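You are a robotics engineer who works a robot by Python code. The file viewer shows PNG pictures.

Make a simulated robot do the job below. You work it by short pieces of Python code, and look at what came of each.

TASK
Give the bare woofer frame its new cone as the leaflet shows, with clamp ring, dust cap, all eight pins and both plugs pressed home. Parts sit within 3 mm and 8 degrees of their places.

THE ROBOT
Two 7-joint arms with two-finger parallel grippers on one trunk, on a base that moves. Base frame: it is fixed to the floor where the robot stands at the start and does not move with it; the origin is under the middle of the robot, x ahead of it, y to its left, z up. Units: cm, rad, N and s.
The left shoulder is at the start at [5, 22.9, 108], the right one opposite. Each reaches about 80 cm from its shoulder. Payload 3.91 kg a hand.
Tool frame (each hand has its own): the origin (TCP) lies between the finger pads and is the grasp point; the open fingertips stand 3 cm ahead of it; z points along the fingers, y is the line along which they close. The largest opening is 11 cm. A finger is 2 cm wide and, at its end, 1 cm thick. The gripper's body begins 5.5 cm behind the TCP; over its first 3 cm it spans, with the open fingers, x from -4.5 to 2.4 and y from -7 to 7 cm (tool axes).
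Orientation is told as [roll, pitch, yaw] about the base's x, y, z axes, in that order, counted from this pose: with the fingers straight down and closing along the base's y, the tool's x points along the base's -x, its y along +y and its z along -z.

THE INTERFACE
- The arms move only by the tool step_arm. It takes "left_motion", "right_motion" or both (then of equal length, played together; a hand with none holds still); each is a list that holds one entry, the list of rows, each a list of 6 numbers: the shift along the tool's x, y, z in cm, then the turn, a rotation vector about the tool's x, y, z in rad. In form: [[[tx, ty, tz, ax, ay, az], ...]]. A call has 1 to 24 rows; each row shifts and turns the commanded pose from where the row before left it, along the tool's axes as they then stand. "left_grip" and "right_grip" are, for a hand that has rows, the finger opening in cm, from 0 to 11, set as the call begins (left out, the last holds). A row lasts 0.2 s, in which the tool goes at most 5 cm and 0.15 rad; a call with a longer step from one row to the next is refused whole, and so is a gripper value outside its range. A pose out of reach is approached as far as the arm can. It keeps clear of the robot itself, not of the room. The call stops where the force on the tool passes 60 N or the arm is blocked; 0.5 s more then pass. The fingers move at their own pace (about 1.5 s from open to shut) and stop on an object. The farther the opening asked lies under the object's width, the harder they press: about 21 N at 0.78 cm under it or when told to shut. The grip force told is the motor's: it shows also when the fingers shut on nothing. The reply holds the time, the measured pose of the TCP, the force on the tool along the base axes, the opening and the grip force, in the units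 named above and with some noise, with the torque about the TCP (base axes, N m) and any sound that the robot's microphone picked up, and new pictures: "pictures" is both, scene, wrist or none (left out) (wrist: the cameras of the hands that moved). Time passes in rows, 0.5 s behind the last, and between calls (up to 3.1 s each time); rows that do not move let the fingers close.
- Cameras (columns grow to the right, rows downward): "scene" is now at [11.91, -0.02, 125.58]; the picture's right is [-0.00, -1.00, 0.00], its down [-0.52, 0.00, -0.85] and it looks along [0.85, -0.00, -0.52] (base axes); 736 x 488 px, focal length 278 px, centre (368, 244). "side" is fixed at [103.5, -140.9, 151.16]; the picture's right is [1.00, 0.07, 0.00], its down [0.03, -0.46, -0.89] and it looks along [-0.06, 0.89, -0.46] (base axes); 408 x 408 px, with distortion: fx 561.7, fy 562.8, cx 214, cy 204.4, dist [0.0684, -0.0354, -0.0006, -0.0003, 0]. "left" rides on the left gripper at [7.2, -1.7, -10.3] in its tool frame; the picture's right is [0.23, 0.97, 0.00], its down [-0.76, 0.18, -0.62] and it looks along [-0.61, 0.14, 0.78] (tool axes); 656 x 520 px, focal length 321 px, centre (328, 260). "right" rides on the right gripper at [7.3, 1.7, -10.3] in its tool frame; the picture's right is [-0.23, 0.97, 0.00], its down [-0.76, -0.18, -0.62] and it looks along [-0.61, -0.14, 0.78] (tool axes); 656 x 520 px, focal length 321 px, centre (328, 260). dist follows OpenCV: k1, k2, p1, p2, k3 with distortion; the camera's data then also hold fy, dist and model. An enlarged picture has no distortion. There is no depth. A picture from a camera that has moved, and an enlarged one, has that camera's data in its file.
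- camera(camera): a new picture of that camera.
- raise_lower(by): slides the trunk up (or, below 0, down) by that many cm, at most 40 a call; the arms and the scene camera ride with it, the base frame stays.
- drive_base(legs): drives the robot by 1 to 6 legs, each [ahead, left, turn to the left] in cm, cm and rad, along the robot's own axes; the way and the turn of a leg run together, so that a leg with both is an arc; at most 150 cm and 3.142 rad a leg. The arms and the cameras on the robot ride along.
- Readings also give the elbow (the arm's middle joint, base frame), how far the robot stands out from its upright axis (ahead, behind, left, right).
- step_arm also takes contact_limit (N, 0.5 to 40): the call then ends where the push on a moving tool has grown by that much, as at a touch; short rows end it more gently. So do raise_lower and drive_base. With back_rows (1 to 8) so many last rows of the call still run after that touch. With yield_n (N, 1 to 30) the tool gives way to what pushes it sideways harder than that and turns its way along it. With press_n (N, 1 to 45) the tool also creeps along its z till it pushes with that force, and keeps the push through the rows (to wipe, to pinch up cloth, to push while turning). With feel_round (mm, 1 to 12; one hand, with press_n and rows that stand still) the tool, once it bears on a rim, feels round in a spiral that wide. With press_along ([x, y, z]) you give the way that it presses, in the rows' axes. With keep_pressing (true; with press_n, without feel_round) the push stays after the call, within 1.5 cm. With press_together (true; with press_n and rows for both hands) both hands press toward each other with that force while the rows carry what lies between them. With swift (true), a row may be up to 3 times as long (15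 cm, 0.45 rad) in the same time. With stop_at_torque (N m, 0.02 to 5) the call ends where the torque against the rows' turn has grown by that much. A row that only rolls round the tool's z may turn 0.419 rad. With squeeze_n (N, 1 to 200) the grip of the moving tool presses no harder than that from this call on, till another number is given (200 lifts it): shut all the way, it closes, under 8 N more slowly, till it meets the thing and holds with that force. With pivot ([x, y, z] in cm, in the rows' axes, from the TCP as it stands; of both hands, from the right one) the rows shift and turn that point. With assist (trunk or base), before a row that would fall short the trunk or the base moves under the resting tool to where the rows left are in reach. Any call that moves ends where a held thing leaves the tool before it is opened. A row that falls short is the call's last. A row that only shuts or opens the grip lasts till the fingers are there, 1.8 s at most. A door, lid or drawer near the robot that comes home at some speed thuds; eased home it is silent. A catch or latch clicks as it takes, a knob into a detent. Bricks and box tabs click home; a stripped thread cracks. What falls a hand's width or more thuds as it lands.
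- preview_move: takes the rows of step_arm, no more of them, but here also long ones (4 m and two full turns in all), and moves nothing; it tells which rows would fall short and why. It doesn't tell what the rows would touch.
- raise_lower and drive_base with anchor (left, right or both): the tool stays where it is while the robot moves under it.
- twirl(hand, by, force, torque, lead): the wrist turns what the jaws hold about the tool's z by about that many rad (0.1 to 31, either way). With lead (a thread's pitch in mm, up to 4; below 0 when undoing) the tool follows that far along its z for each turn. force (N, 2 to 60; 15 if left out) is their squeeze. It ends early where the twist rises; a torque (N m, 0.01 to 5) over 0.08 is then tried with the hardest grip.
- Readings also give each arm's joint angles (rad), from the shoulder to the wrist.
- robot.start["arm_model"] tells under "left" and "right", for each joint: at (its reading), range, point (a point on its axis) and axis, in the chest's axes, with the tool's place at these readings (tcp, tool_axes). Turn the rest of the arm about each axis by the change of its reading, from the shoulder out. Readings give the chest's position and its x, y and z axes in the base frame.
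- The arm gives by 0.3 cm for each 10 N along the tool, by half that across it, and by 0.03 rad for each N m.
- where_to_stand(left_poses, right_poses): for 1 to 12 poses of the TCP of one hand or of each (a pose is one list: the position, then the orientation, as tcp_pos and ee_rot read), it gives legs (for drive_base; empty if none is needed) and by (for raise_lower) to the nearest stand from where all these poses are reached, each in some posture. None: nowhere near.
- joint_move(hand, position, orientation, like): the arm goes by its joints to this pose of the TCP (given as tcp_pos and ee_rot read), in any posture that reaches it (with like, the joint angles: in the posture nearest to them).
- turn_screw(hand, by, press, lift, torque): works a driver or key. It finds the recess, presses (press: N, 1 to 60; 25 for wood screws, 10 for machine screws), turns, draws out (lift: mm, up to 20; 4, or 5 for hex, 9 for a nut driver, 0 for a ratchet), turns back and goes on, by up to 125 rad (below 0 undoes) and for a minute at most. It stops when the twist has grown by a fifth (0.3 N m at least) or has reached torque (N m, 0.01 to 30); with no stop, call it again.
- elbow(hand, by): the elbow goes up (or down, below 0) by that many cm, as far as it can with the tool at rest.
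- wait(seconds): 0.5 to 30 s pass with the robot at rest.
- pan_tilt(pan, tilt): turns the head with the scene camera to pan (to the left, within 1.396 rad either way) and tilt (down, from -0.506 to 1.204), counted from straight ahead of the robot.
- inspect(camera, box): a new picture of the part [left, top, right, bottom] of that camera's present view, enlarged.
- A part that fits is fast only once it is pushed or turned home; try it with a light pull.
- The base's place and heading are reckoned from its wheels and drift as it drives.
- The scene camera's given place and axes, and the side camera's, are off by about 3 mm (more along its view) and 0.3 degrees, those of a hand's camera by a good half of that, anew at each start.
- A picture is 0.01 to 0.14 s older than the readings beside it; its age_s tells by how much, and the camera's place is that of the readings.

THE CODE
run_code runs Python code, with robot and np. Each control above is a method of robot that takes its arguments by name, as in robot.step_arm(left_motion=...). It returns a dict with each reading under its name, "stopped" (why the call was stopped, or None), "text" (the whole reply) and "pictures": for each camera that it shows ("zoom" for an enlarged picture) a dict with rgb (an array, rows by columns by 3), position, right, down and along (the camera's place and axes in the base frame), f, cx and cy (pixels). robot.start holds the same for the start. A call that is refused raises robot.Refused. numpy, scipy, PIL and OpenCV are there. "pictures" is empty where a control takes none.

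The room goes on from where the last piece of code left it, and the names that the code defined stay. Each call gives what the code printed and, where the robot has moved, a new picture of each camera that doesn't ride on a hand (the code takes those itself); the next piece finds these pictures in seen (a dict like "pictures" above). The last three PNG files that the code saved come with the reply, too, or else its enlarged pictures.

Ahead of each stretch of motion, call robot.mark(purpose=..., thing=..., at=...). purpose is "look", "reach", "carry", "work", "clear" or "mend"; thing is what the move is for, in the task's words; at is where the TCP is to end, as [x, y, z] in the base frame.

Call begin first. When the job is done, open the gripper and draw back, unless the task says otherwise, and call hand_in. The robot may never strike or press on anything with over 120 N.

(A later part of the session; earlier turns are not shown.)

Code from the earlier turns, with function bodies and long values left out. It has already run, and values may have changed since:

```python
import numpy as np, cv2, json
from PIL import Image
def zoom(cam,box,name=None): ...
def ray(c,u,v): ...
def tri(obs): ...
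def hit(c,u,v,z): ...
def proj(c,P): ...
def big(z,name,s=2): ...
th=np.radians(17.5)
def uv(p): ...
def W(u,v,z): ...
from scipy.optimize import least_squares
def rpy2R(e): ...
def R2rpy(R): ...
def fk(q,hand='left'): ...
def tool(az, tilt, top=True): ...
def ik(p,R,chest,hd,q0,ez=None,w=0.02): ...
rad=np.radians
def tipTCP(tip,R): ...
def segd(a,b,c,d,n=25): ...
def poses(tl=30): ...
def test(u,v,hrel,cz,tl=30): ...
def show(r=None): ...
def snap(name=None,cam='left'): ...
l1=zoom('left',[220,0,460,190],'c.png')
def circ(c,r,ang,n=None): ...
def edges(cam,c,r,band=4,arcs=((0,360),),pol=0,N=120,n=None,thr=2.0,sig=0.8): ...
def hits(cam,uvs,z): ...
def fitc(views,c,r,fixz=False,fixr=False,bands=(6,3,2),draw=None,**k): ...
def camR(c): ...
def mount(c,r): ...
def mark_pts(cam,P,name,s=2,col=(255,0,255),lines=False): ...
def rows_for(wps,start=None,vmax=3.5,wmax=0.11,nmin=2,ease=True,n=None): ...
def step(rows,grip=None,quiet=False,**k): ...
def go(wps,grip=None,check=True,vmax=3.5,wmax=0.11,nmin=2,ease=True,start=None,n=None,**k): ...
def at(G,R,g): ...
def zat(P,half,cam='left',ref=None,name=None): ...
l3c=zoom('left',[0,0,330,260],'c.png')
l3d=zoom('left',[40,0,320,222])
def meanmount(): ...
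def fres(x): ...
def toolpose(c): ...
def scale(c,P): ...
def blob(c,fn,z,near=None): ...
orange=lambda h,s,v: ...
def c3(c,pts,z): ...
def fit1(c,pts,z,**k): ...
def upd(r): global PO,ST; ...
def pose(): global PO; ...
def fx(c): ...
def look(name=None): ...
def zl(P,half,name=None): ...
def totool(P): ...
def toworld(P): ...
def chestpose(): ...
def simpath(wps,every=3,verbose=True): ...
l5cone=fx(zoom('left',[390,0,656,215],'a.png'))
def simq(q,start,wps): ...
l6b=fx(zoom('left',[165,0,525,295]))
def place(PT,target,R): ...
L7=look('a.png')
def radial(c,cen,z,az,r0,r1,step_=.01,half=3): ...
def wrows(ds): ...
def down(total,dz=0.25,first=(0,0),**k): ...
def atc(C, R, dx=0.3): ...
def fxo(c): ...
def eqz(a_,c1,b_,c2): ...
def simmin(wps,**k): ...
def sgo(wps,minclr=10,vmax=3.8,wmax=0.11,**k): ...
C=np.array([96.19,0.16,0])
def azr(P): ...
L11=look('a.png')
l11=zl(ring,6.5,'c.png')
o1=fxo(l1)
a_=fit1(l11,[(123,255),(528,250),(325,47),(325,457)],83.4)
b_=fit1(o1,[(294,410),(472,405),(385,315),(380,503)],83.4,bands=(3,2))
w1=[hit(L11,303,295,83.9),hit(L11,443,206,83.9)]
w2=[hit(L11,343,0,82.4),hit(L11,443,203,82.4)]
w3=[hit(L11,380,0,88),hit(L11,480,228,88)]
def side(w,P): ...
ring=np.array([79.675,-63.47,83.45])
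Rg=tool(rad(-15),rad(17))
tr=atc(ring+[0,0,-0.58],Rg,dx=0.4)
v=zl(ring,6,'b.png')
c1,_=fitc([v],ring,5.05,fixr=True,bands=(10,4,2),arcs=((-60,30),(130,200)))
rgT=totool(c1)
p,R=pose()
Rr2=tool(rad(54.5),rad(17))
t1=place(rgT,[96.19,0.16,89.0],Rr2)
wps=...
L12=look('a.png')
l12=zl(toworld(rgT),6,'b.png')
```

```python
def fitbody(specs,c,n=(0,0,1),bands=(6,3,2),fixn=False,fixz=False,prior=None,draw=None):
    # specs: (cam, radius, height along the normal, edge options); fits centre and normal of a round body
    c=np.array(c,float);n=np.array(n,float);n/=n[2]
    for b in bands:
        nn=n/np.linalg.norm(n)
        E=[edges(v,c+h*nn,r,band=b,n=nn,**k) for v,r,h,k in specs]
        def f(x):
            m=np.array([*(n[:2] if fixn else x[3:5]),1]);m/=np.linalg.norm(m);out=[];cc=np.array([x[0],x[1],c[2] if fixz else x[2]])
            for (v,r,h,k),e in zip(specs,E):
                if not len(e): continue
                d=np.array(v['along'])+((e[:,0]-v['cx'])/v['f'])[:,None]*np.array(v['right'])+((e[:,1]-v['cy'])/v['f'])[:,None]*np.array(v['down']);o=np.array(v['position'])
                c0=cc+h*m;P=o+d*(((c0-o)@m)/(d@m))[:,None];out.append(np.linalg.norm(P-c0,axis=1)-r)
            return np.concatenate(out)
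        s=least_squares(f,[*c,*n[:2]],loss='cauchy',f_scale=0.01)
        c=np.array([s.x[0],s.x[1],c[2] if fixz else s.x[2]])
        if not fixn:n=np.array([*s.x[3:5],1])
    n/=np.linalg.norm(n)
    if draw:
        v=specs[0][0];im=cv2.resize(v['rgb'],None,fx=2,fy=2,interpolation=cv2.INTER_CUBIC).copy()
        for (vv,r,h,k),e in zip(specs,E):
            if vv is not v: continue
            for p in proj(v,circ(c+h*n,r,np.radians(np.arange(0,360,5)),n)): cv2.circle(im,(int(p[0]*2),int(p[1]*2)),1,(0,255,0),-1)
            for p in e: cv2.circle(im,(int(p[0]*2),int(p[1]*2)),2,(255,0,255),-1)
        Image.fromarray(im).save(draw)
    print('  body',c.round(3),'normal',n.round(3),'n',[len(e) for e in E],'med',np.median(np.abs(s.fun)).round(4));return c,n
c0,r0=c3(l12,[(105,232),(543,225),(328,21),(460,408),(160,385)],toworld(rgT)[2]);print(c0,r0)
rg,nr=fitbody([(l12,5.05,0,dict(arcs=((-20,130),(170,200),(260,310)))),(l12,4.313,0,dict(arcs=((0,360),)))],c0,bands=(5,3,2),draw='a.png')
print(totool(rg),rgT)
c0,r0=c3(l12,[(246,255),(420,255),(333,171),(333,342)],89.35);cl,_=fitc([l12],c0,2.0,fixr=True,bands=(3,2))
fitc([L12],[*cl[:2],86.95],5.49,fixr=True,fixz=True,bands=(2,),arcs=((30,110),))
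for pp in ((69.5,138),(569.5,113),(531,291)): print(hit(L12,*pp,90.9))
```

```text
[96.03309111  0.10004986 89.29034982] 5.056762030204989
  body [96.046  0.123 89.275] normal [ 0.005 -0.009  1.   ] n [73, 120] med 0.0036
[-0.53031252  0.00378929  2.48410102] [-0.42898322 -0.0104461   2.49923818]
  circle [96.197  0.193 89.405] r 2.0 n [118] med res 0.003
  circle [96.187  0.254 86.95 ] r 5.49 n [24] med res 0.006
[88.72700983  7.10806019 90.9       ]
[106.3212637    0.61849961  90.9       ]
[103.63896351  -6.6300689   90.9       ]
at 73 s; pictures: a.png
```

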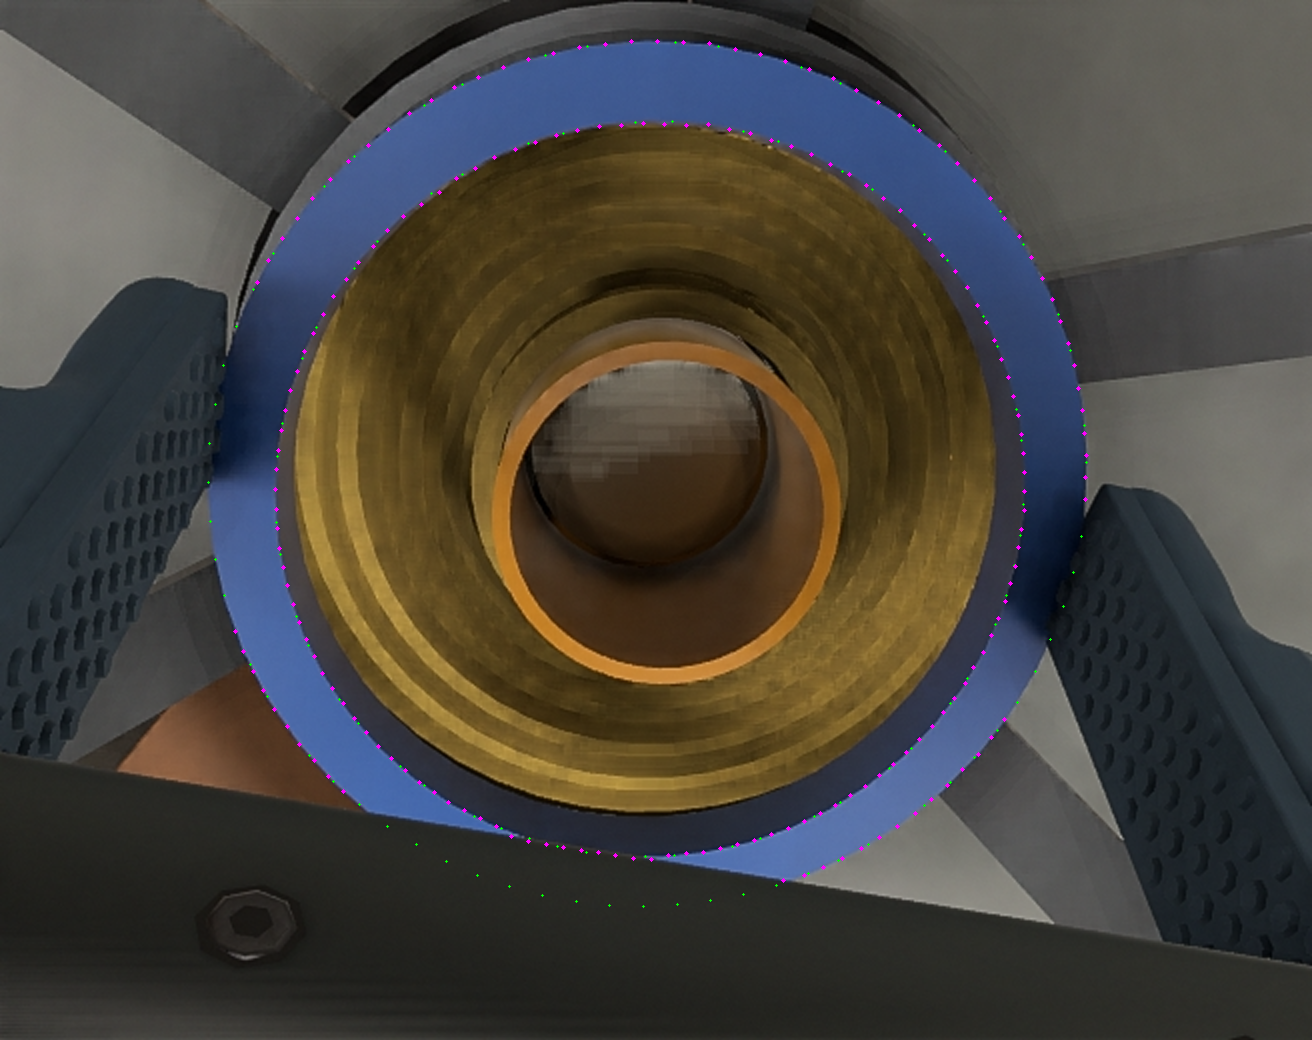

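```python
rgT=totool(rg);d=np.array([96.19,0.24,0])-rg
r=step(wrows([[d[0],d[1],-0.2]]+[[0,0,-0.22]]*9),contact_limit=4)
print('ring top',toworld(rgT));l13=zl(toworld(rgT),6.2,'b.png');big(zoom('side',[185,145,255,215]),'c.png')
rg,nr=fitbody([(l13,5.05,0,dict(arcs=((-20,130),(170,200),(260,310)))),(l13,4.313,0,dict(arcs=((0,360),)))],toworld(rgT),bands=(6,3,2))
c0,r0=blob(l13,lambda h,s,v:(h>6)&(h<18)&(s>150)&(v>150),89.35);print(c0,r0);cl,_=fitc([l13],c0,2.0,fixr=True,bands=(4,2))
```

```text
t 75.2 stop stopped in row 9 (left hand): the force on the tool changed by as much as was asked; the commanded pose now lies on the row's line, as far along as the tool got tcp [95.89, 0.04, 90.46] [0.001, 0.296, -2.187] F [-0.1, 0.3, -0.7] gap 9.83 19.4 
   q [1.08, 1.543, -1.962, 0.904, -1.232, 0.702, 0.913] elb [ 62.31 -32.37 125.94] chest [32.6, -51.83, 128.05]
   >> ["left joints allow a turn about the tool's z of: [3.84, -2.094]", 'heard: snap', "stopped in row 9 (left hand): the force on the tool changed by as much as was asked; the commanded pose now lies on the row's line, as far along as the tool got"]
ring top [96.06783048  0.27822434 87.85550126]
  body [96.063  0.28  87.855] normal [-0.002 -0.005  1.   ] n [74, 117] med 0.0036
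[96.1252765   0.27734536 89.35      ] 1.8492276221488726
  circle [96.09   0.255 89.354] r 2.0 n [114] med res 0.003
at 75 s; pictures: scene, side, b.png, c.png
```

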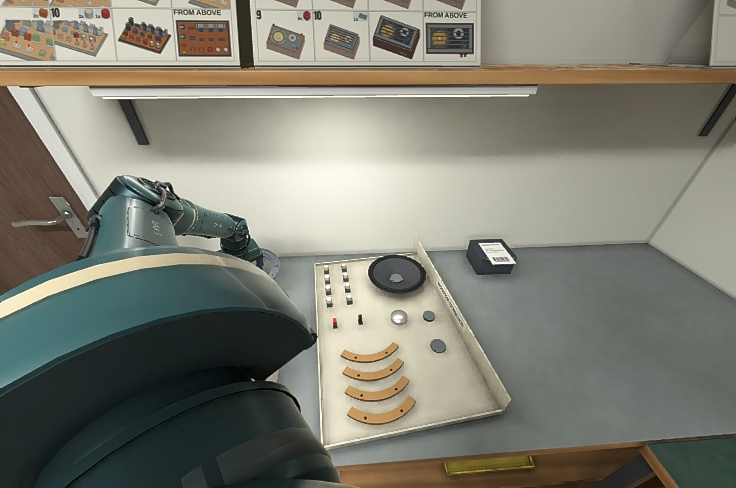

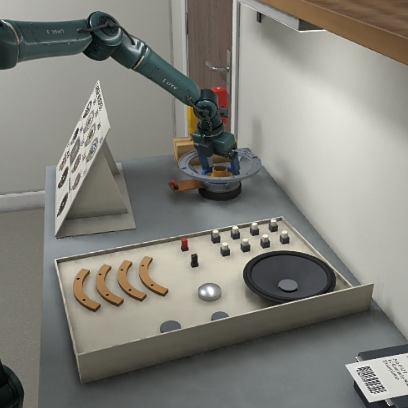

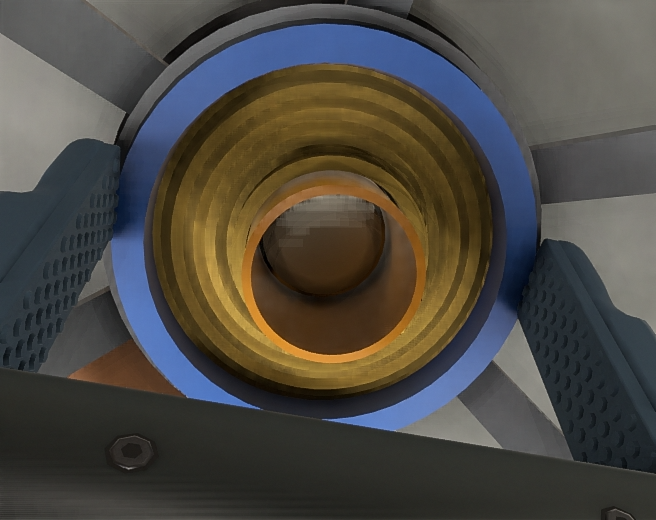

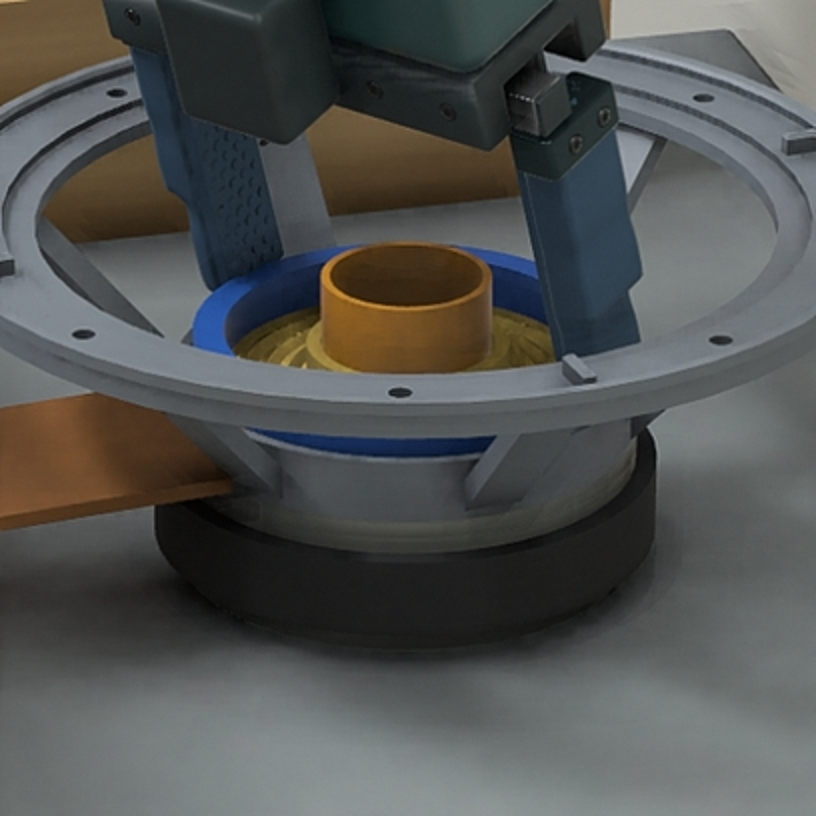

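```python
robot.mark(purpose='work',thing='clamp ring',at=list(pose()[0]))
def rel(l):
    rg,nr=fitbody([(l,5.05,0,dict(arcs=((-20,130),(170,200),(260,310)))),(l,4.313,0,dict(arcs=((0,360),)))],toworld(rgT),bands=(8,3,2))
    cl,_=fitc([l],[*rg[:2],89.35],2.0,fixr=True,bands=(5,2));print('ring under coil top',cl[2]-rg[2],totool(rg))
step(wrows([[0,0,-0.1]]*7),contact_limit=14)
rel(zl(toworld(rgT),6.2))
step(wrows([[0,0,0.08]]*6),contact_limit=4)
rel(zl(toworld(rgT),6.2,'a.png'))
```

```text
t 77.4 stop stopped in row 7 (left hand): the force on the tool changed by as much as was asked; the commanded pose now lies on the row's line, as far along as the tool got tcp [95.9, 0.04, 90.44] [-0.002, 0.297, -2.188] F [-2.9, 0.4, 1.9] gap 9.83 19.3 
   q [1.075, 1.538, -1.96, 0.899, -1.237, 0.703, 0.92] elb [ 62.58 -32.34 125.91] chest [32.62, -52.05, 128.02]
   >> ["left joints allow a turn about the tool's z of: [3.84, -2.094]", "stopped in row 7 (left hand): the force on the tool changed by as much as was asked; the commanded pose now lies on the row's line, as far along as the tool got"]
  body [96.085  0.211 87.853] normal [-0.003 -0.003  1.   ] n [73, 119] med 0.0035
  circle [96.112  0.185 89.355] r 2.0 n [116] med res 0.003
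ring under coil top 1.5013552997540245 [-0.53260999 -0.00160935  2.45724024]
t 79.1 stop stopped in row 6 (left hand): the force on the tool changed by as much as was asked; the commanded pose now lies on the row's line, as far along as the tool got tcp [95.9, 0.03, 90.44] [-0.002, 0.301, -2.19] F [-0.4, 2.8, 0.3] gap 9.83 19.4 
   q [1.077, 1.543, -1.957, 0.909, -1.251, 0.702, 0.932] elb [ 62.82 -32.37 126.26] chest [32.71, -51.85, 127.91]
   >> ["left joints allow a turn about the tool's z of: [3.84, -2.094]", "stopped in row 6 (left hand): the force on the tool changed by as much as was asked; the commanded pose now lies on the row's line, as far along as the tool got"]
  body [96.086  0.212 87.855] normal [-0.002 -0.004  1.   ] n [73, 119] med 0.0036
  circle [96.113  0.188 89.359] r 2.0 n [117] med res 0.004
ring under coil top 1.5036812040801664 [-0.53163162 -0.00044311  2.45515905]
at 79 s; pictures: scene, side, a.png
```

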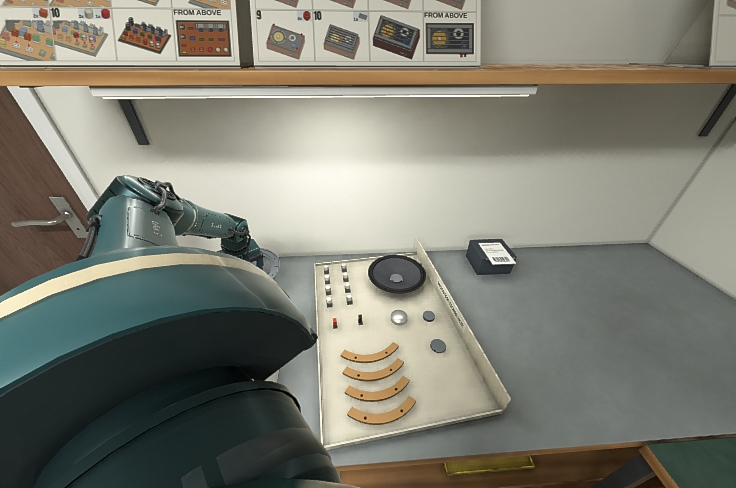

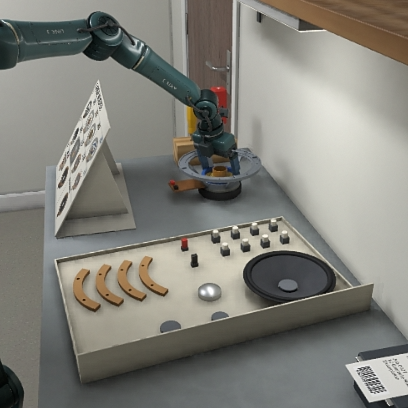

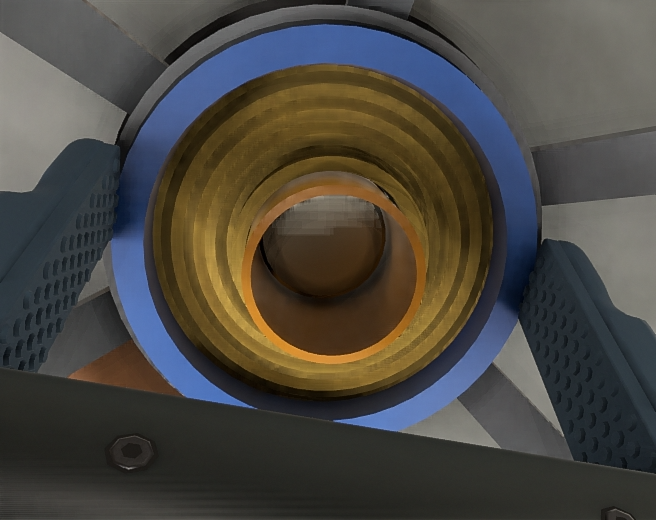

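```python
def gam(c,g=0.55):
    d=dict(c);d['rgb']=(255*(c['rgb']/255.)**g).astype(np.uint8);return d
o3d=fxo(l3d)
big(gam(o3d),'a.png');big(gam(l5cone),'b.png')
for zz in (85.5,86,86.5):
    a_=fit1(l5cone,[(107,300),(537,230),(350,19),(295,506),(200,455),(470,400)],zz,bands=(4,2))
    b_=fit1(fxo(l3c),[(130,5),(250,125),(385,164),(520,105),(578,10)],zz,bands=(4,2),arcs=((120,250),))
sc=zoom('scene',[355,235,455,305]);big(gam(sc),'c.png')
```

```text
circle [112.692 -44.423  85.5  ] r 9.438 n [120] med res 0.015
  circle [112.707 -44.392  85.5  ] r 9.446 n [43] med res 0.008
  circle [112.464 -44.147  86.   ] r 9.295 n [120] med res 0.015
  circle [112.475 -44.556  86.   ] r 9.294 n [43] med res 0.007
  circle [112.235 -43.872  86.5  ] r 9.153 n [120] med res 0.014
  circle [112.244 -44.721  86.5  ] r 9.142 n [43] med res 0.007
at 79 s; pictures: a.png, b.png, c.png
```

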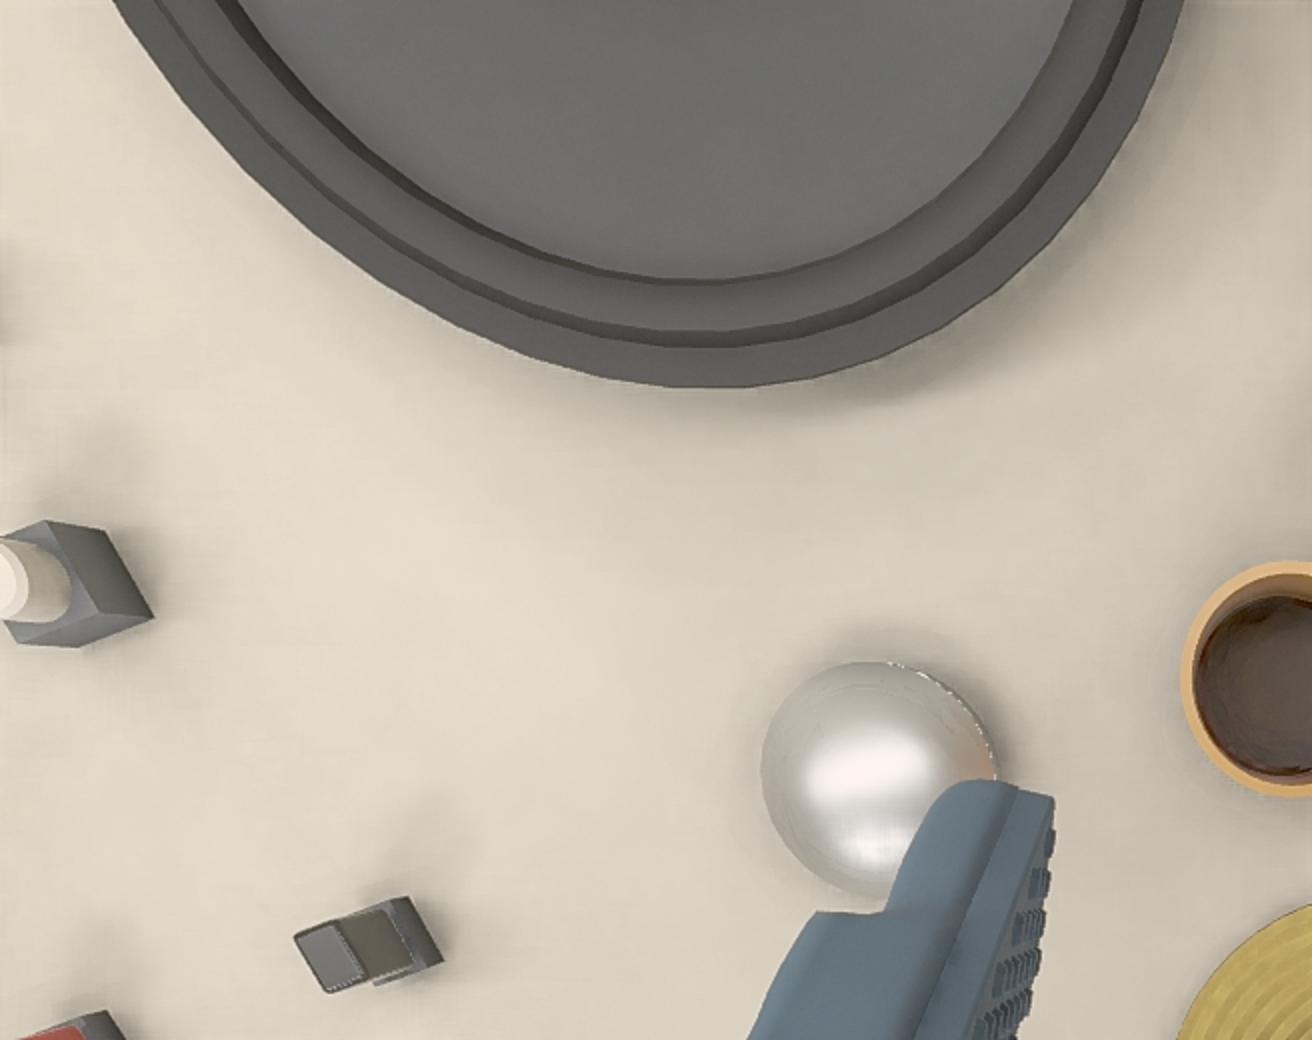

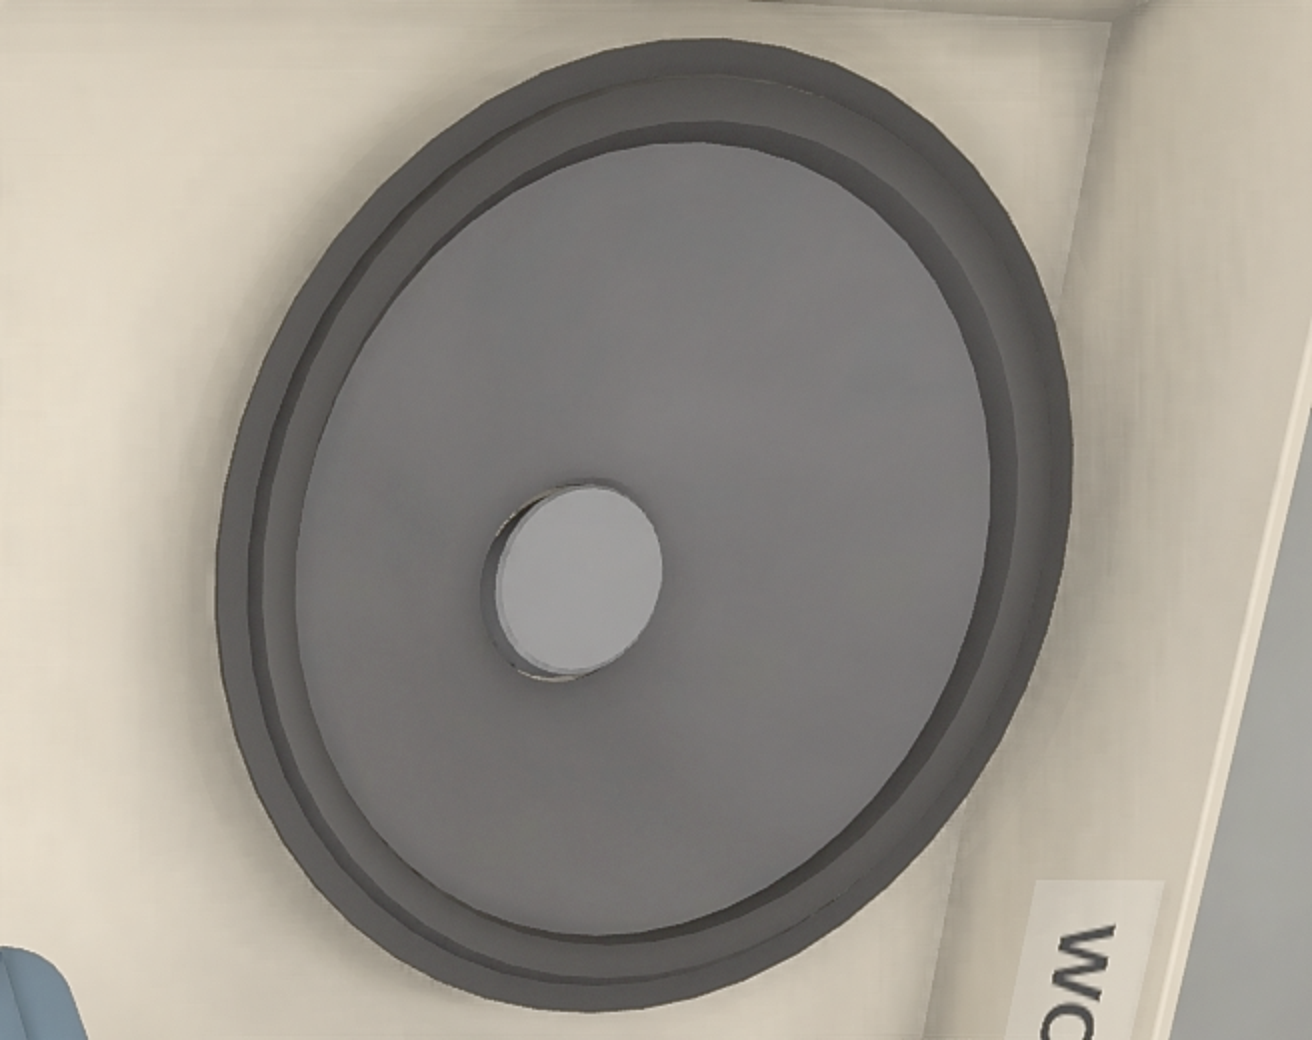

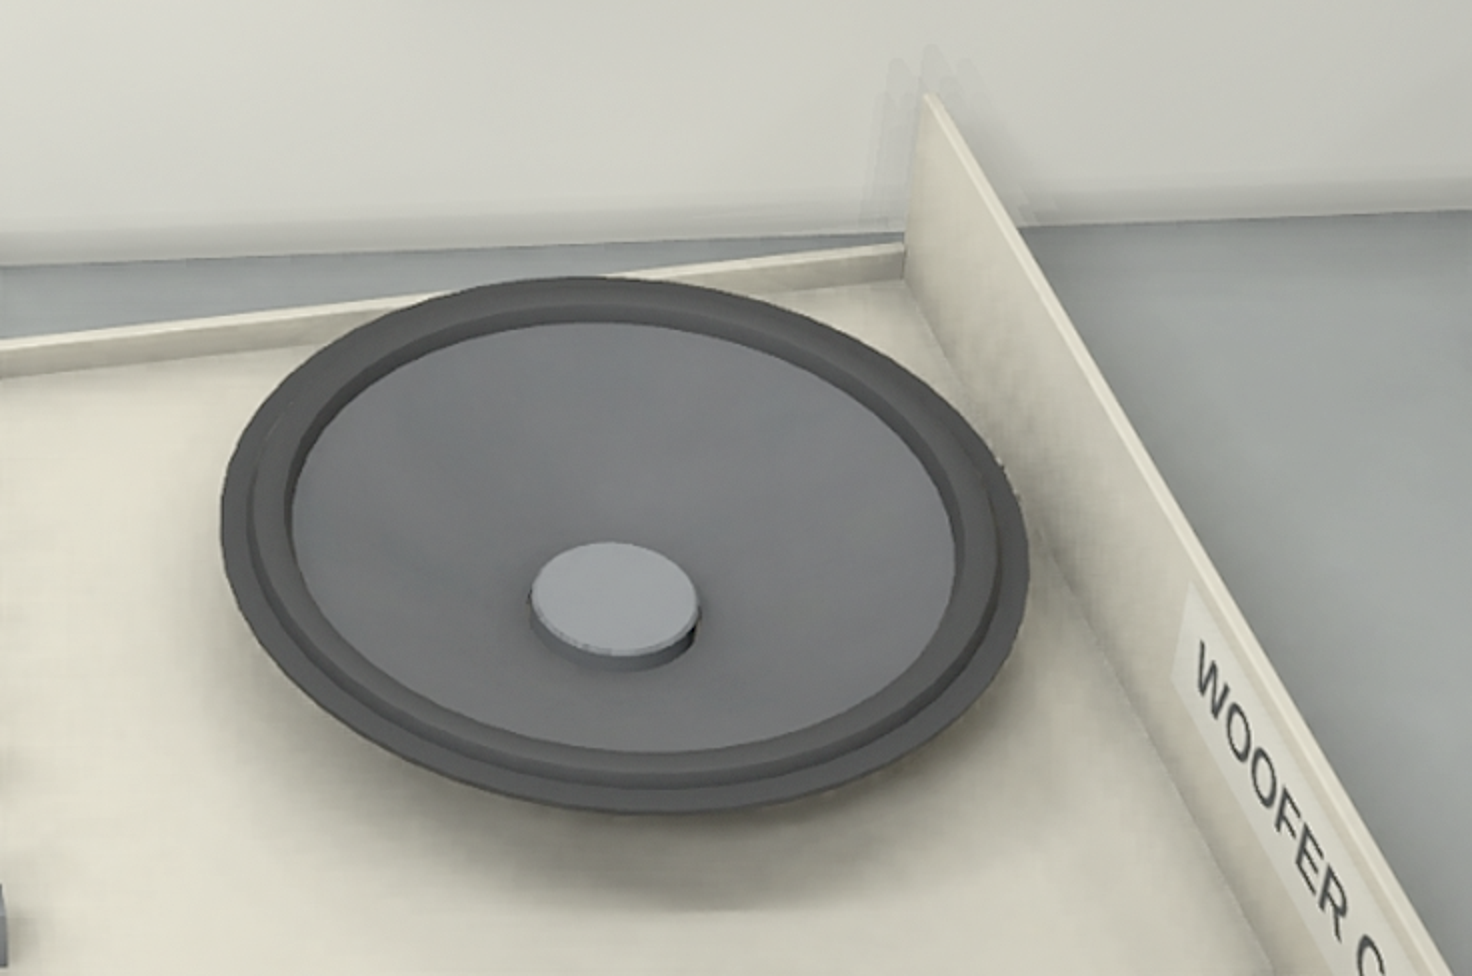

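```python
g5=gam(l5cone);g3=gam(o3d)
cc0=np.array([112.69,-44.41])
def ringfit(c,pts):
    # circle on the known axis: radius and height
    pts=np.array(pts,float)/2
    s=least_squares(lambda x:np.linalg.norm(hits(c,pts,x[0])[:,:2]-cc0,axis=1)-x[1],[85.6,8]);return s.x.round(2),np.abs(s.fun).max().round(3)
print('E inner base',ringfit(g5,[(296,600),(991,480),(690,141),(600,935),(450,905),(900,245)]))
print('D inner shoulder',ringfit(g5,[(1017,470),(705,121),(610,944),(900,207)]))
print('B outer base',ringfit(g5,[(248,600),(590,985),(1052,470),(710,76)]))
print('C outer shoulder',ringfit(g5,[(263,600),(590,976),(1052,470),(710,76)]))
for nm,pt in (('E',(700,279)),('D',(700,285)),('C',(710,331)),('B',(710,347)),('A',(715,387))):
    print(nm,[(zz,round(np.linalg.norm(hit(g3,pt[0]/2,pt[1]/2,zz)[:2]-cc0),2)) for zz in (85.55,85.95)])
print('hole',ringfit(g5,[(480,590),(545,682),(585,483),(520,508),(650,630)]))
print('stub top',ringfit(g5,[(502,590),(662,565),(590,487),(565,669)]))
dc=zoom('side',[240,245,308,313]);big(gam(dc),'a.png',3)
for az in (114,160,205): print(az,radial(l6b,C,90.9,az+8,7,12))
print(radial(L7,C,90.9,125,7,12),radial(L7,C,90.9,-30,7,12))
```

```text
E inner base (array([85.31,  7.73]), np.float64(0.137))
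D inner shoulder (array([85.75,  7.88]), np.float64(0.107))
B outer base (array([85.66,  8.79]), np.float64(0.072))
C outer shoulder (array([85.9,  8.6]), np.float64(0.015))
E [(85.55, np.float64(7.72)), (85.95, np.float64(7.82))]
D [(85.55, np.float64(7.81)), (85.95, np.float64(7.91))]
C [(85.55, np.float64(8.53)), (85.95, np.float64(8.62))]
B [(85.55, np.float64(8.78)), (85.95, np.float64(8.86))]
A [(85.55, np.float64(9.41)), (85.95, np.float64(9.48))]
hole (array([82.9 ,  2.15]), np.float64(0.099))
stub top (array([83.23,  1.89]), np.float64(0.01))
114 [(7.03, 0.6), (8.35, 0.5), (8.57, -4.1), (8.64, 7.1), (8.71, -0.5), (9.07, -0.7), (9.19, -1.0), (9.28, -1.3), (9.4, -4.2), (9.47, 9.3), (9.53, -0.5), (10.55, -0.5), (10.78, -1.3), (10.9, -4.7), (10.96, 6.5), (11.09, 4.4), (11.38, 0.5)]
160 [(8.03, 1.0), (8.36, -0.5), (9.49, 1.7), (9.76, 1.2), (9.99, 1.6), (10.23, 1.3), (10.41, 0.5), (10.47, 1.0), (10.61, -0.6), (10.71, -0.7), (10.77, -1.0), (10.89, -2.4), (10.95, 2.9), (11.07, 5.5), (11.35, -7.4)]
205 [(9.23, 4.0), (9.31, -0.6), (9.61, 5.9), (10.69, -1.1), (10.89, -8.8), (10.96, 6.6), (11.08, 5.9), (11.16, -0.5), (11.29, 0.7), (11.37, -8.5), (11.6, 1.7), (11.8, -0.7)]
[(8.4, 1.0), (8.46, -13.3), (8.65, 9.8), (8.73, -0.5), (9.06, -0.5), (9.18, -1.1), (9.34, -1.9), (9.42, -8.5), (9.53, 15.6), (9.61, -0.7), (10.86, -2.6), (10.98, -6.9), (11.11, 9.7), (11.19, -0.6), (11.29, 6.4), (11.58, -2.2)] [(8.17, 1.0), (8.25, -13.7), (8.34, 0.7), (8.41, -0.6), (8.5, 12.8), (8.59, -0.9), (9.07, -1.2), (9.28, -12.3), (9.42, 17.6), (9.5, -1.2), (10.52, -0.6), (10.67, -1.6), (10.87, -10.5), (11.04, 12.9), (11.12, -0.6), (11.23, 5.2), (11.52, 2.7)]
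at 79 s; pictures: a.png
```

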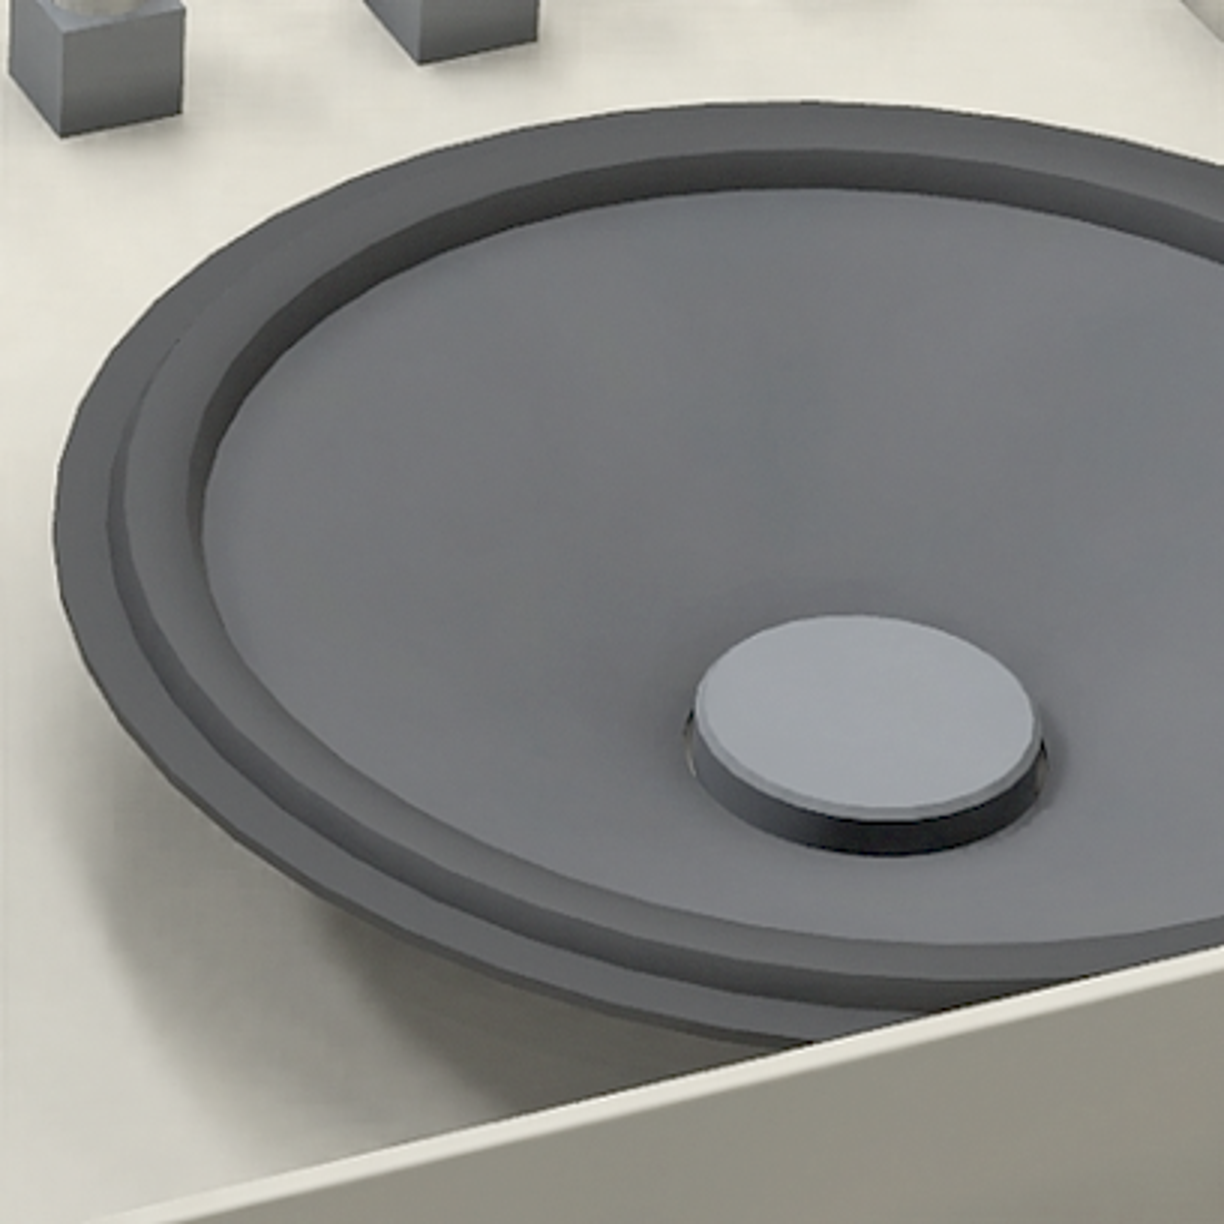

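```python
robot.mark(purpose='clear',thing='clamp ring',at=list(pose()[0]+[0,0,7]))
step([[0]*6],grip=11,quiet=True)
p,R=pose()
go([(p+[0,0,7.5],Rr2)],vmax=3,ease=False,quiet=True)
L14=look('b.png')
cone=np.array([112.69,-44.41,85.55]);ga=rad(172)
def dirz(a): return np.array([np.cos(a),np.sin(a),0])
Rk=tool(ga+rad(90),0);tk=cone+8.25*dirz(ga)+[0,0,3.05]
robot.mark(purpose='reach',thing='cone',at=list(tk))
wps=[(W(86,-36,100.5),tool(rad(15),rad(12))),(W(84,-58,99),tool(rad(-55),rad(5))),(tk+[0,0,4],Rk)]
sgo(wps,grip=2.4,wmax=0.135)
L15=look();big(gam(L15),'a.png')
```

```text
sim err 0.00 clr 13.9 dmax 57.4 rows 24 q [ 1.25  0.87 -1.58  0.83 -1.55  1.25 -1.14]
t 86.1 stop None tcp [104.44, -43.34, 92.68] [0.003, 0.005, 1.432] F [0.7, 0.7, -0.6] gap 2.4 0.0 
   q [1.244, 0.869, -1.564, 0.831, -1.557, 1.25, -1.138] elb [ 66.68 -52.01 121.34] chest [32.63, -51.84, 128.12]
   >> ["left joints allow a turn about the tool's z of: [1.745, -4.014]"]
at 86 s; pictures: scene, side, b.png, a.png
```

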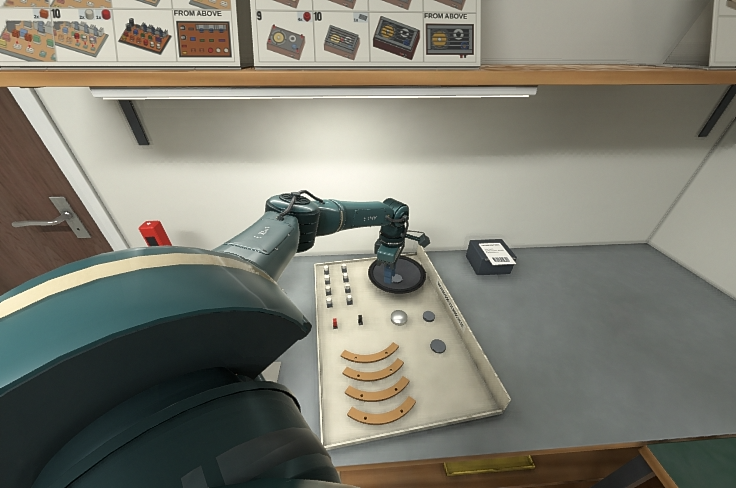

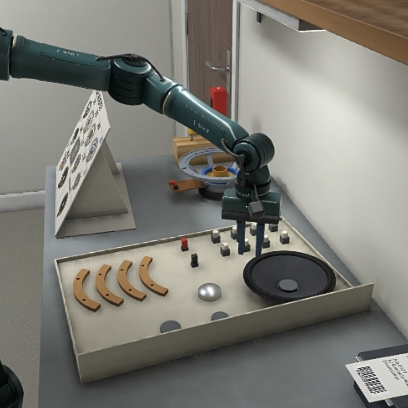

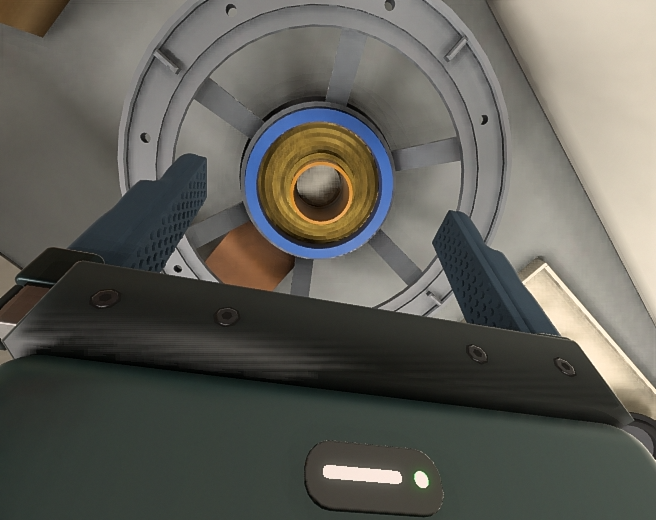

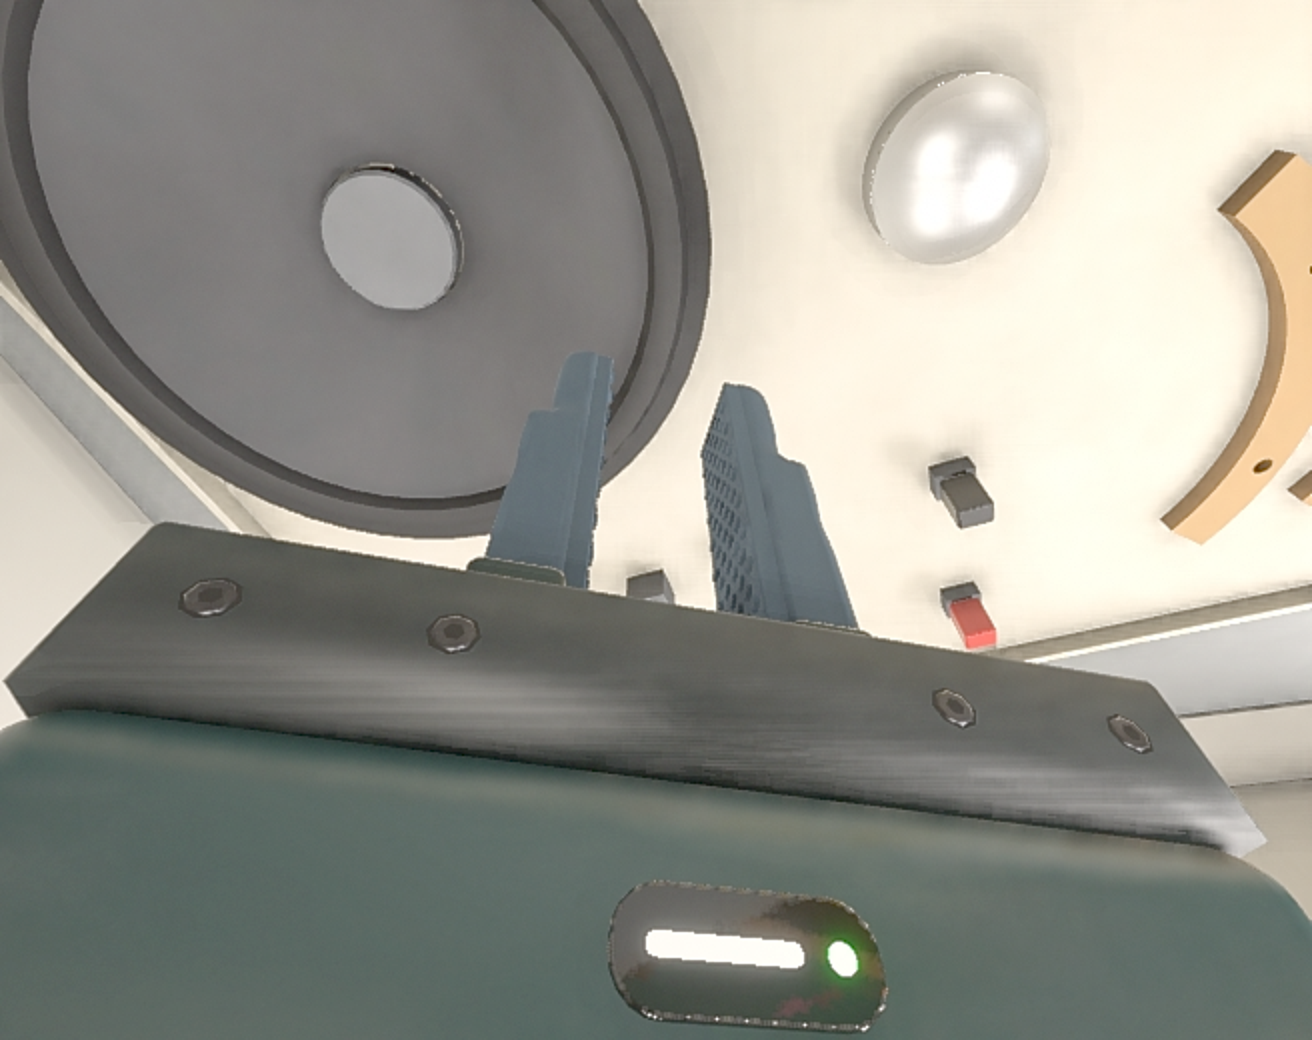

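```python
l15=gam(fx(zoom('left',[0,0,370,293])));l15b=gam(fx(zoom('left',[260,60,400,230])));l15cap=fx(zoom('left',[410,20,550,140]));l15pl=fx(zoom('left',[425,215,545,335]))
c0,r0=c3(l15,[(710*.886,250*.886),(690*.886,110*.886),(430*.886,537*.886),(200*.886,470*.886),(640*.886,445*.886)],85.55);print(c0,r0)
AR=((-10,100),(120,235))
kc,kn=fitbody([(l15,9.43,0,dict(arcs=AR,pol=1))],c0,bands=(8,3,2),draw='a.png')
kc2,_=fitbody([(l15,9.43,0,dict(arcs=AR,pol=1))],c0,bands=(8,3,2),fixn=True)
fitbody([(g5,9.43,0,dict(pol=1))],cone,bands=(4,2))
big(l15b,'b.png')
for az in (180,190,200): 
    print(az,'z+0',radial(l15b,kc2,kc2[2],az,7.2,9.8,half=1));print('   z+.38',radial(l15b,kc2,kc2[2]+.38,az,7.2,9.8,half=1))
```

```text
[112.83684675 -44.77954555  85.55      ] 9.565854670938416
  body [112.597 -44.504  85.511] normal [0.    0.001 1.   ] n [60] med 0.0057
  body [112.597 -44.506  85.508] normal [0. 0. 1.] n [60] med 0.0047
  body [112.706 -44.448  85.433] normal [-0.006  0.005  1.   ] n [120] med 0.0064
180 z+0 [(7.51, -0.5), (7.72, -8.3), (7.78, 0.6), (7.82, 0.7), (7.93, 3.8), (8.04, 0.5), (8.65, -5.2), (8.73, -0.6), (8.83, 3.5), (9.38, -0.5), (9.43, 21.1)]
   z+.38 [(7.5, -0.5), (7.71, -8.3), (7.81, 0.7), (7.92, 3.6), (8.04, 0.6), (8.21, 0.5), (8.62, -5.1), (8.71, -0.6), (8.79, 3.4), (9.33, -0.5), (9.38, 21.5)]
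190 z+0 [(7.5, -0.6), (7.54, -0.5), (7.73, -7.5), (7.84, 0.7), (7.91, 3.6), (8.63, -4.3), (8.74, -0.7), (8.83, 1.5), (9.01, 0.7), (9.38, -0.6), (9.44, 21.3), (9.53, 0.6), (9.74, 0.5)]
   z+.38 [(7.48, -0.5), (7.52, -0.6), (7.74, -7.6), (7.8, 0.5), (7.84, 0.7), (7.93, 3.8), (8.02, 0.5), (8.63, -4.5), (8.73, -0.8), (8.82, 1.6), (8.99, 0.5), (9.41, 22.4), (9.5, 0.6), (9.69, 0.6)]
200 z+0 [(7.55, -0.7), (7.63, -0.7), (7.72, -6.6), (7.9, 2.9), (8.61, -4.6), (8.72, -0.7), (8.77, -0.8), (8.82, 1.7), (9.42, 20.3), (9.5, 0.8), (9.63, 0.5), (9.75, 0.5)]
   z+.38 [(7.57, -0.7), (7.67, -0.6), (7.75, -6.9), (7.92, 3.1), (8.62, -4.6), (8.77, -0.8), (8.82, 1.5), (9.42, 20.4), (9.5, 0.7), (9.62, 0.5), (9.74, 0.5), (9.78, 0.5)]
at 86 s; pictures: a.png, b.png
```

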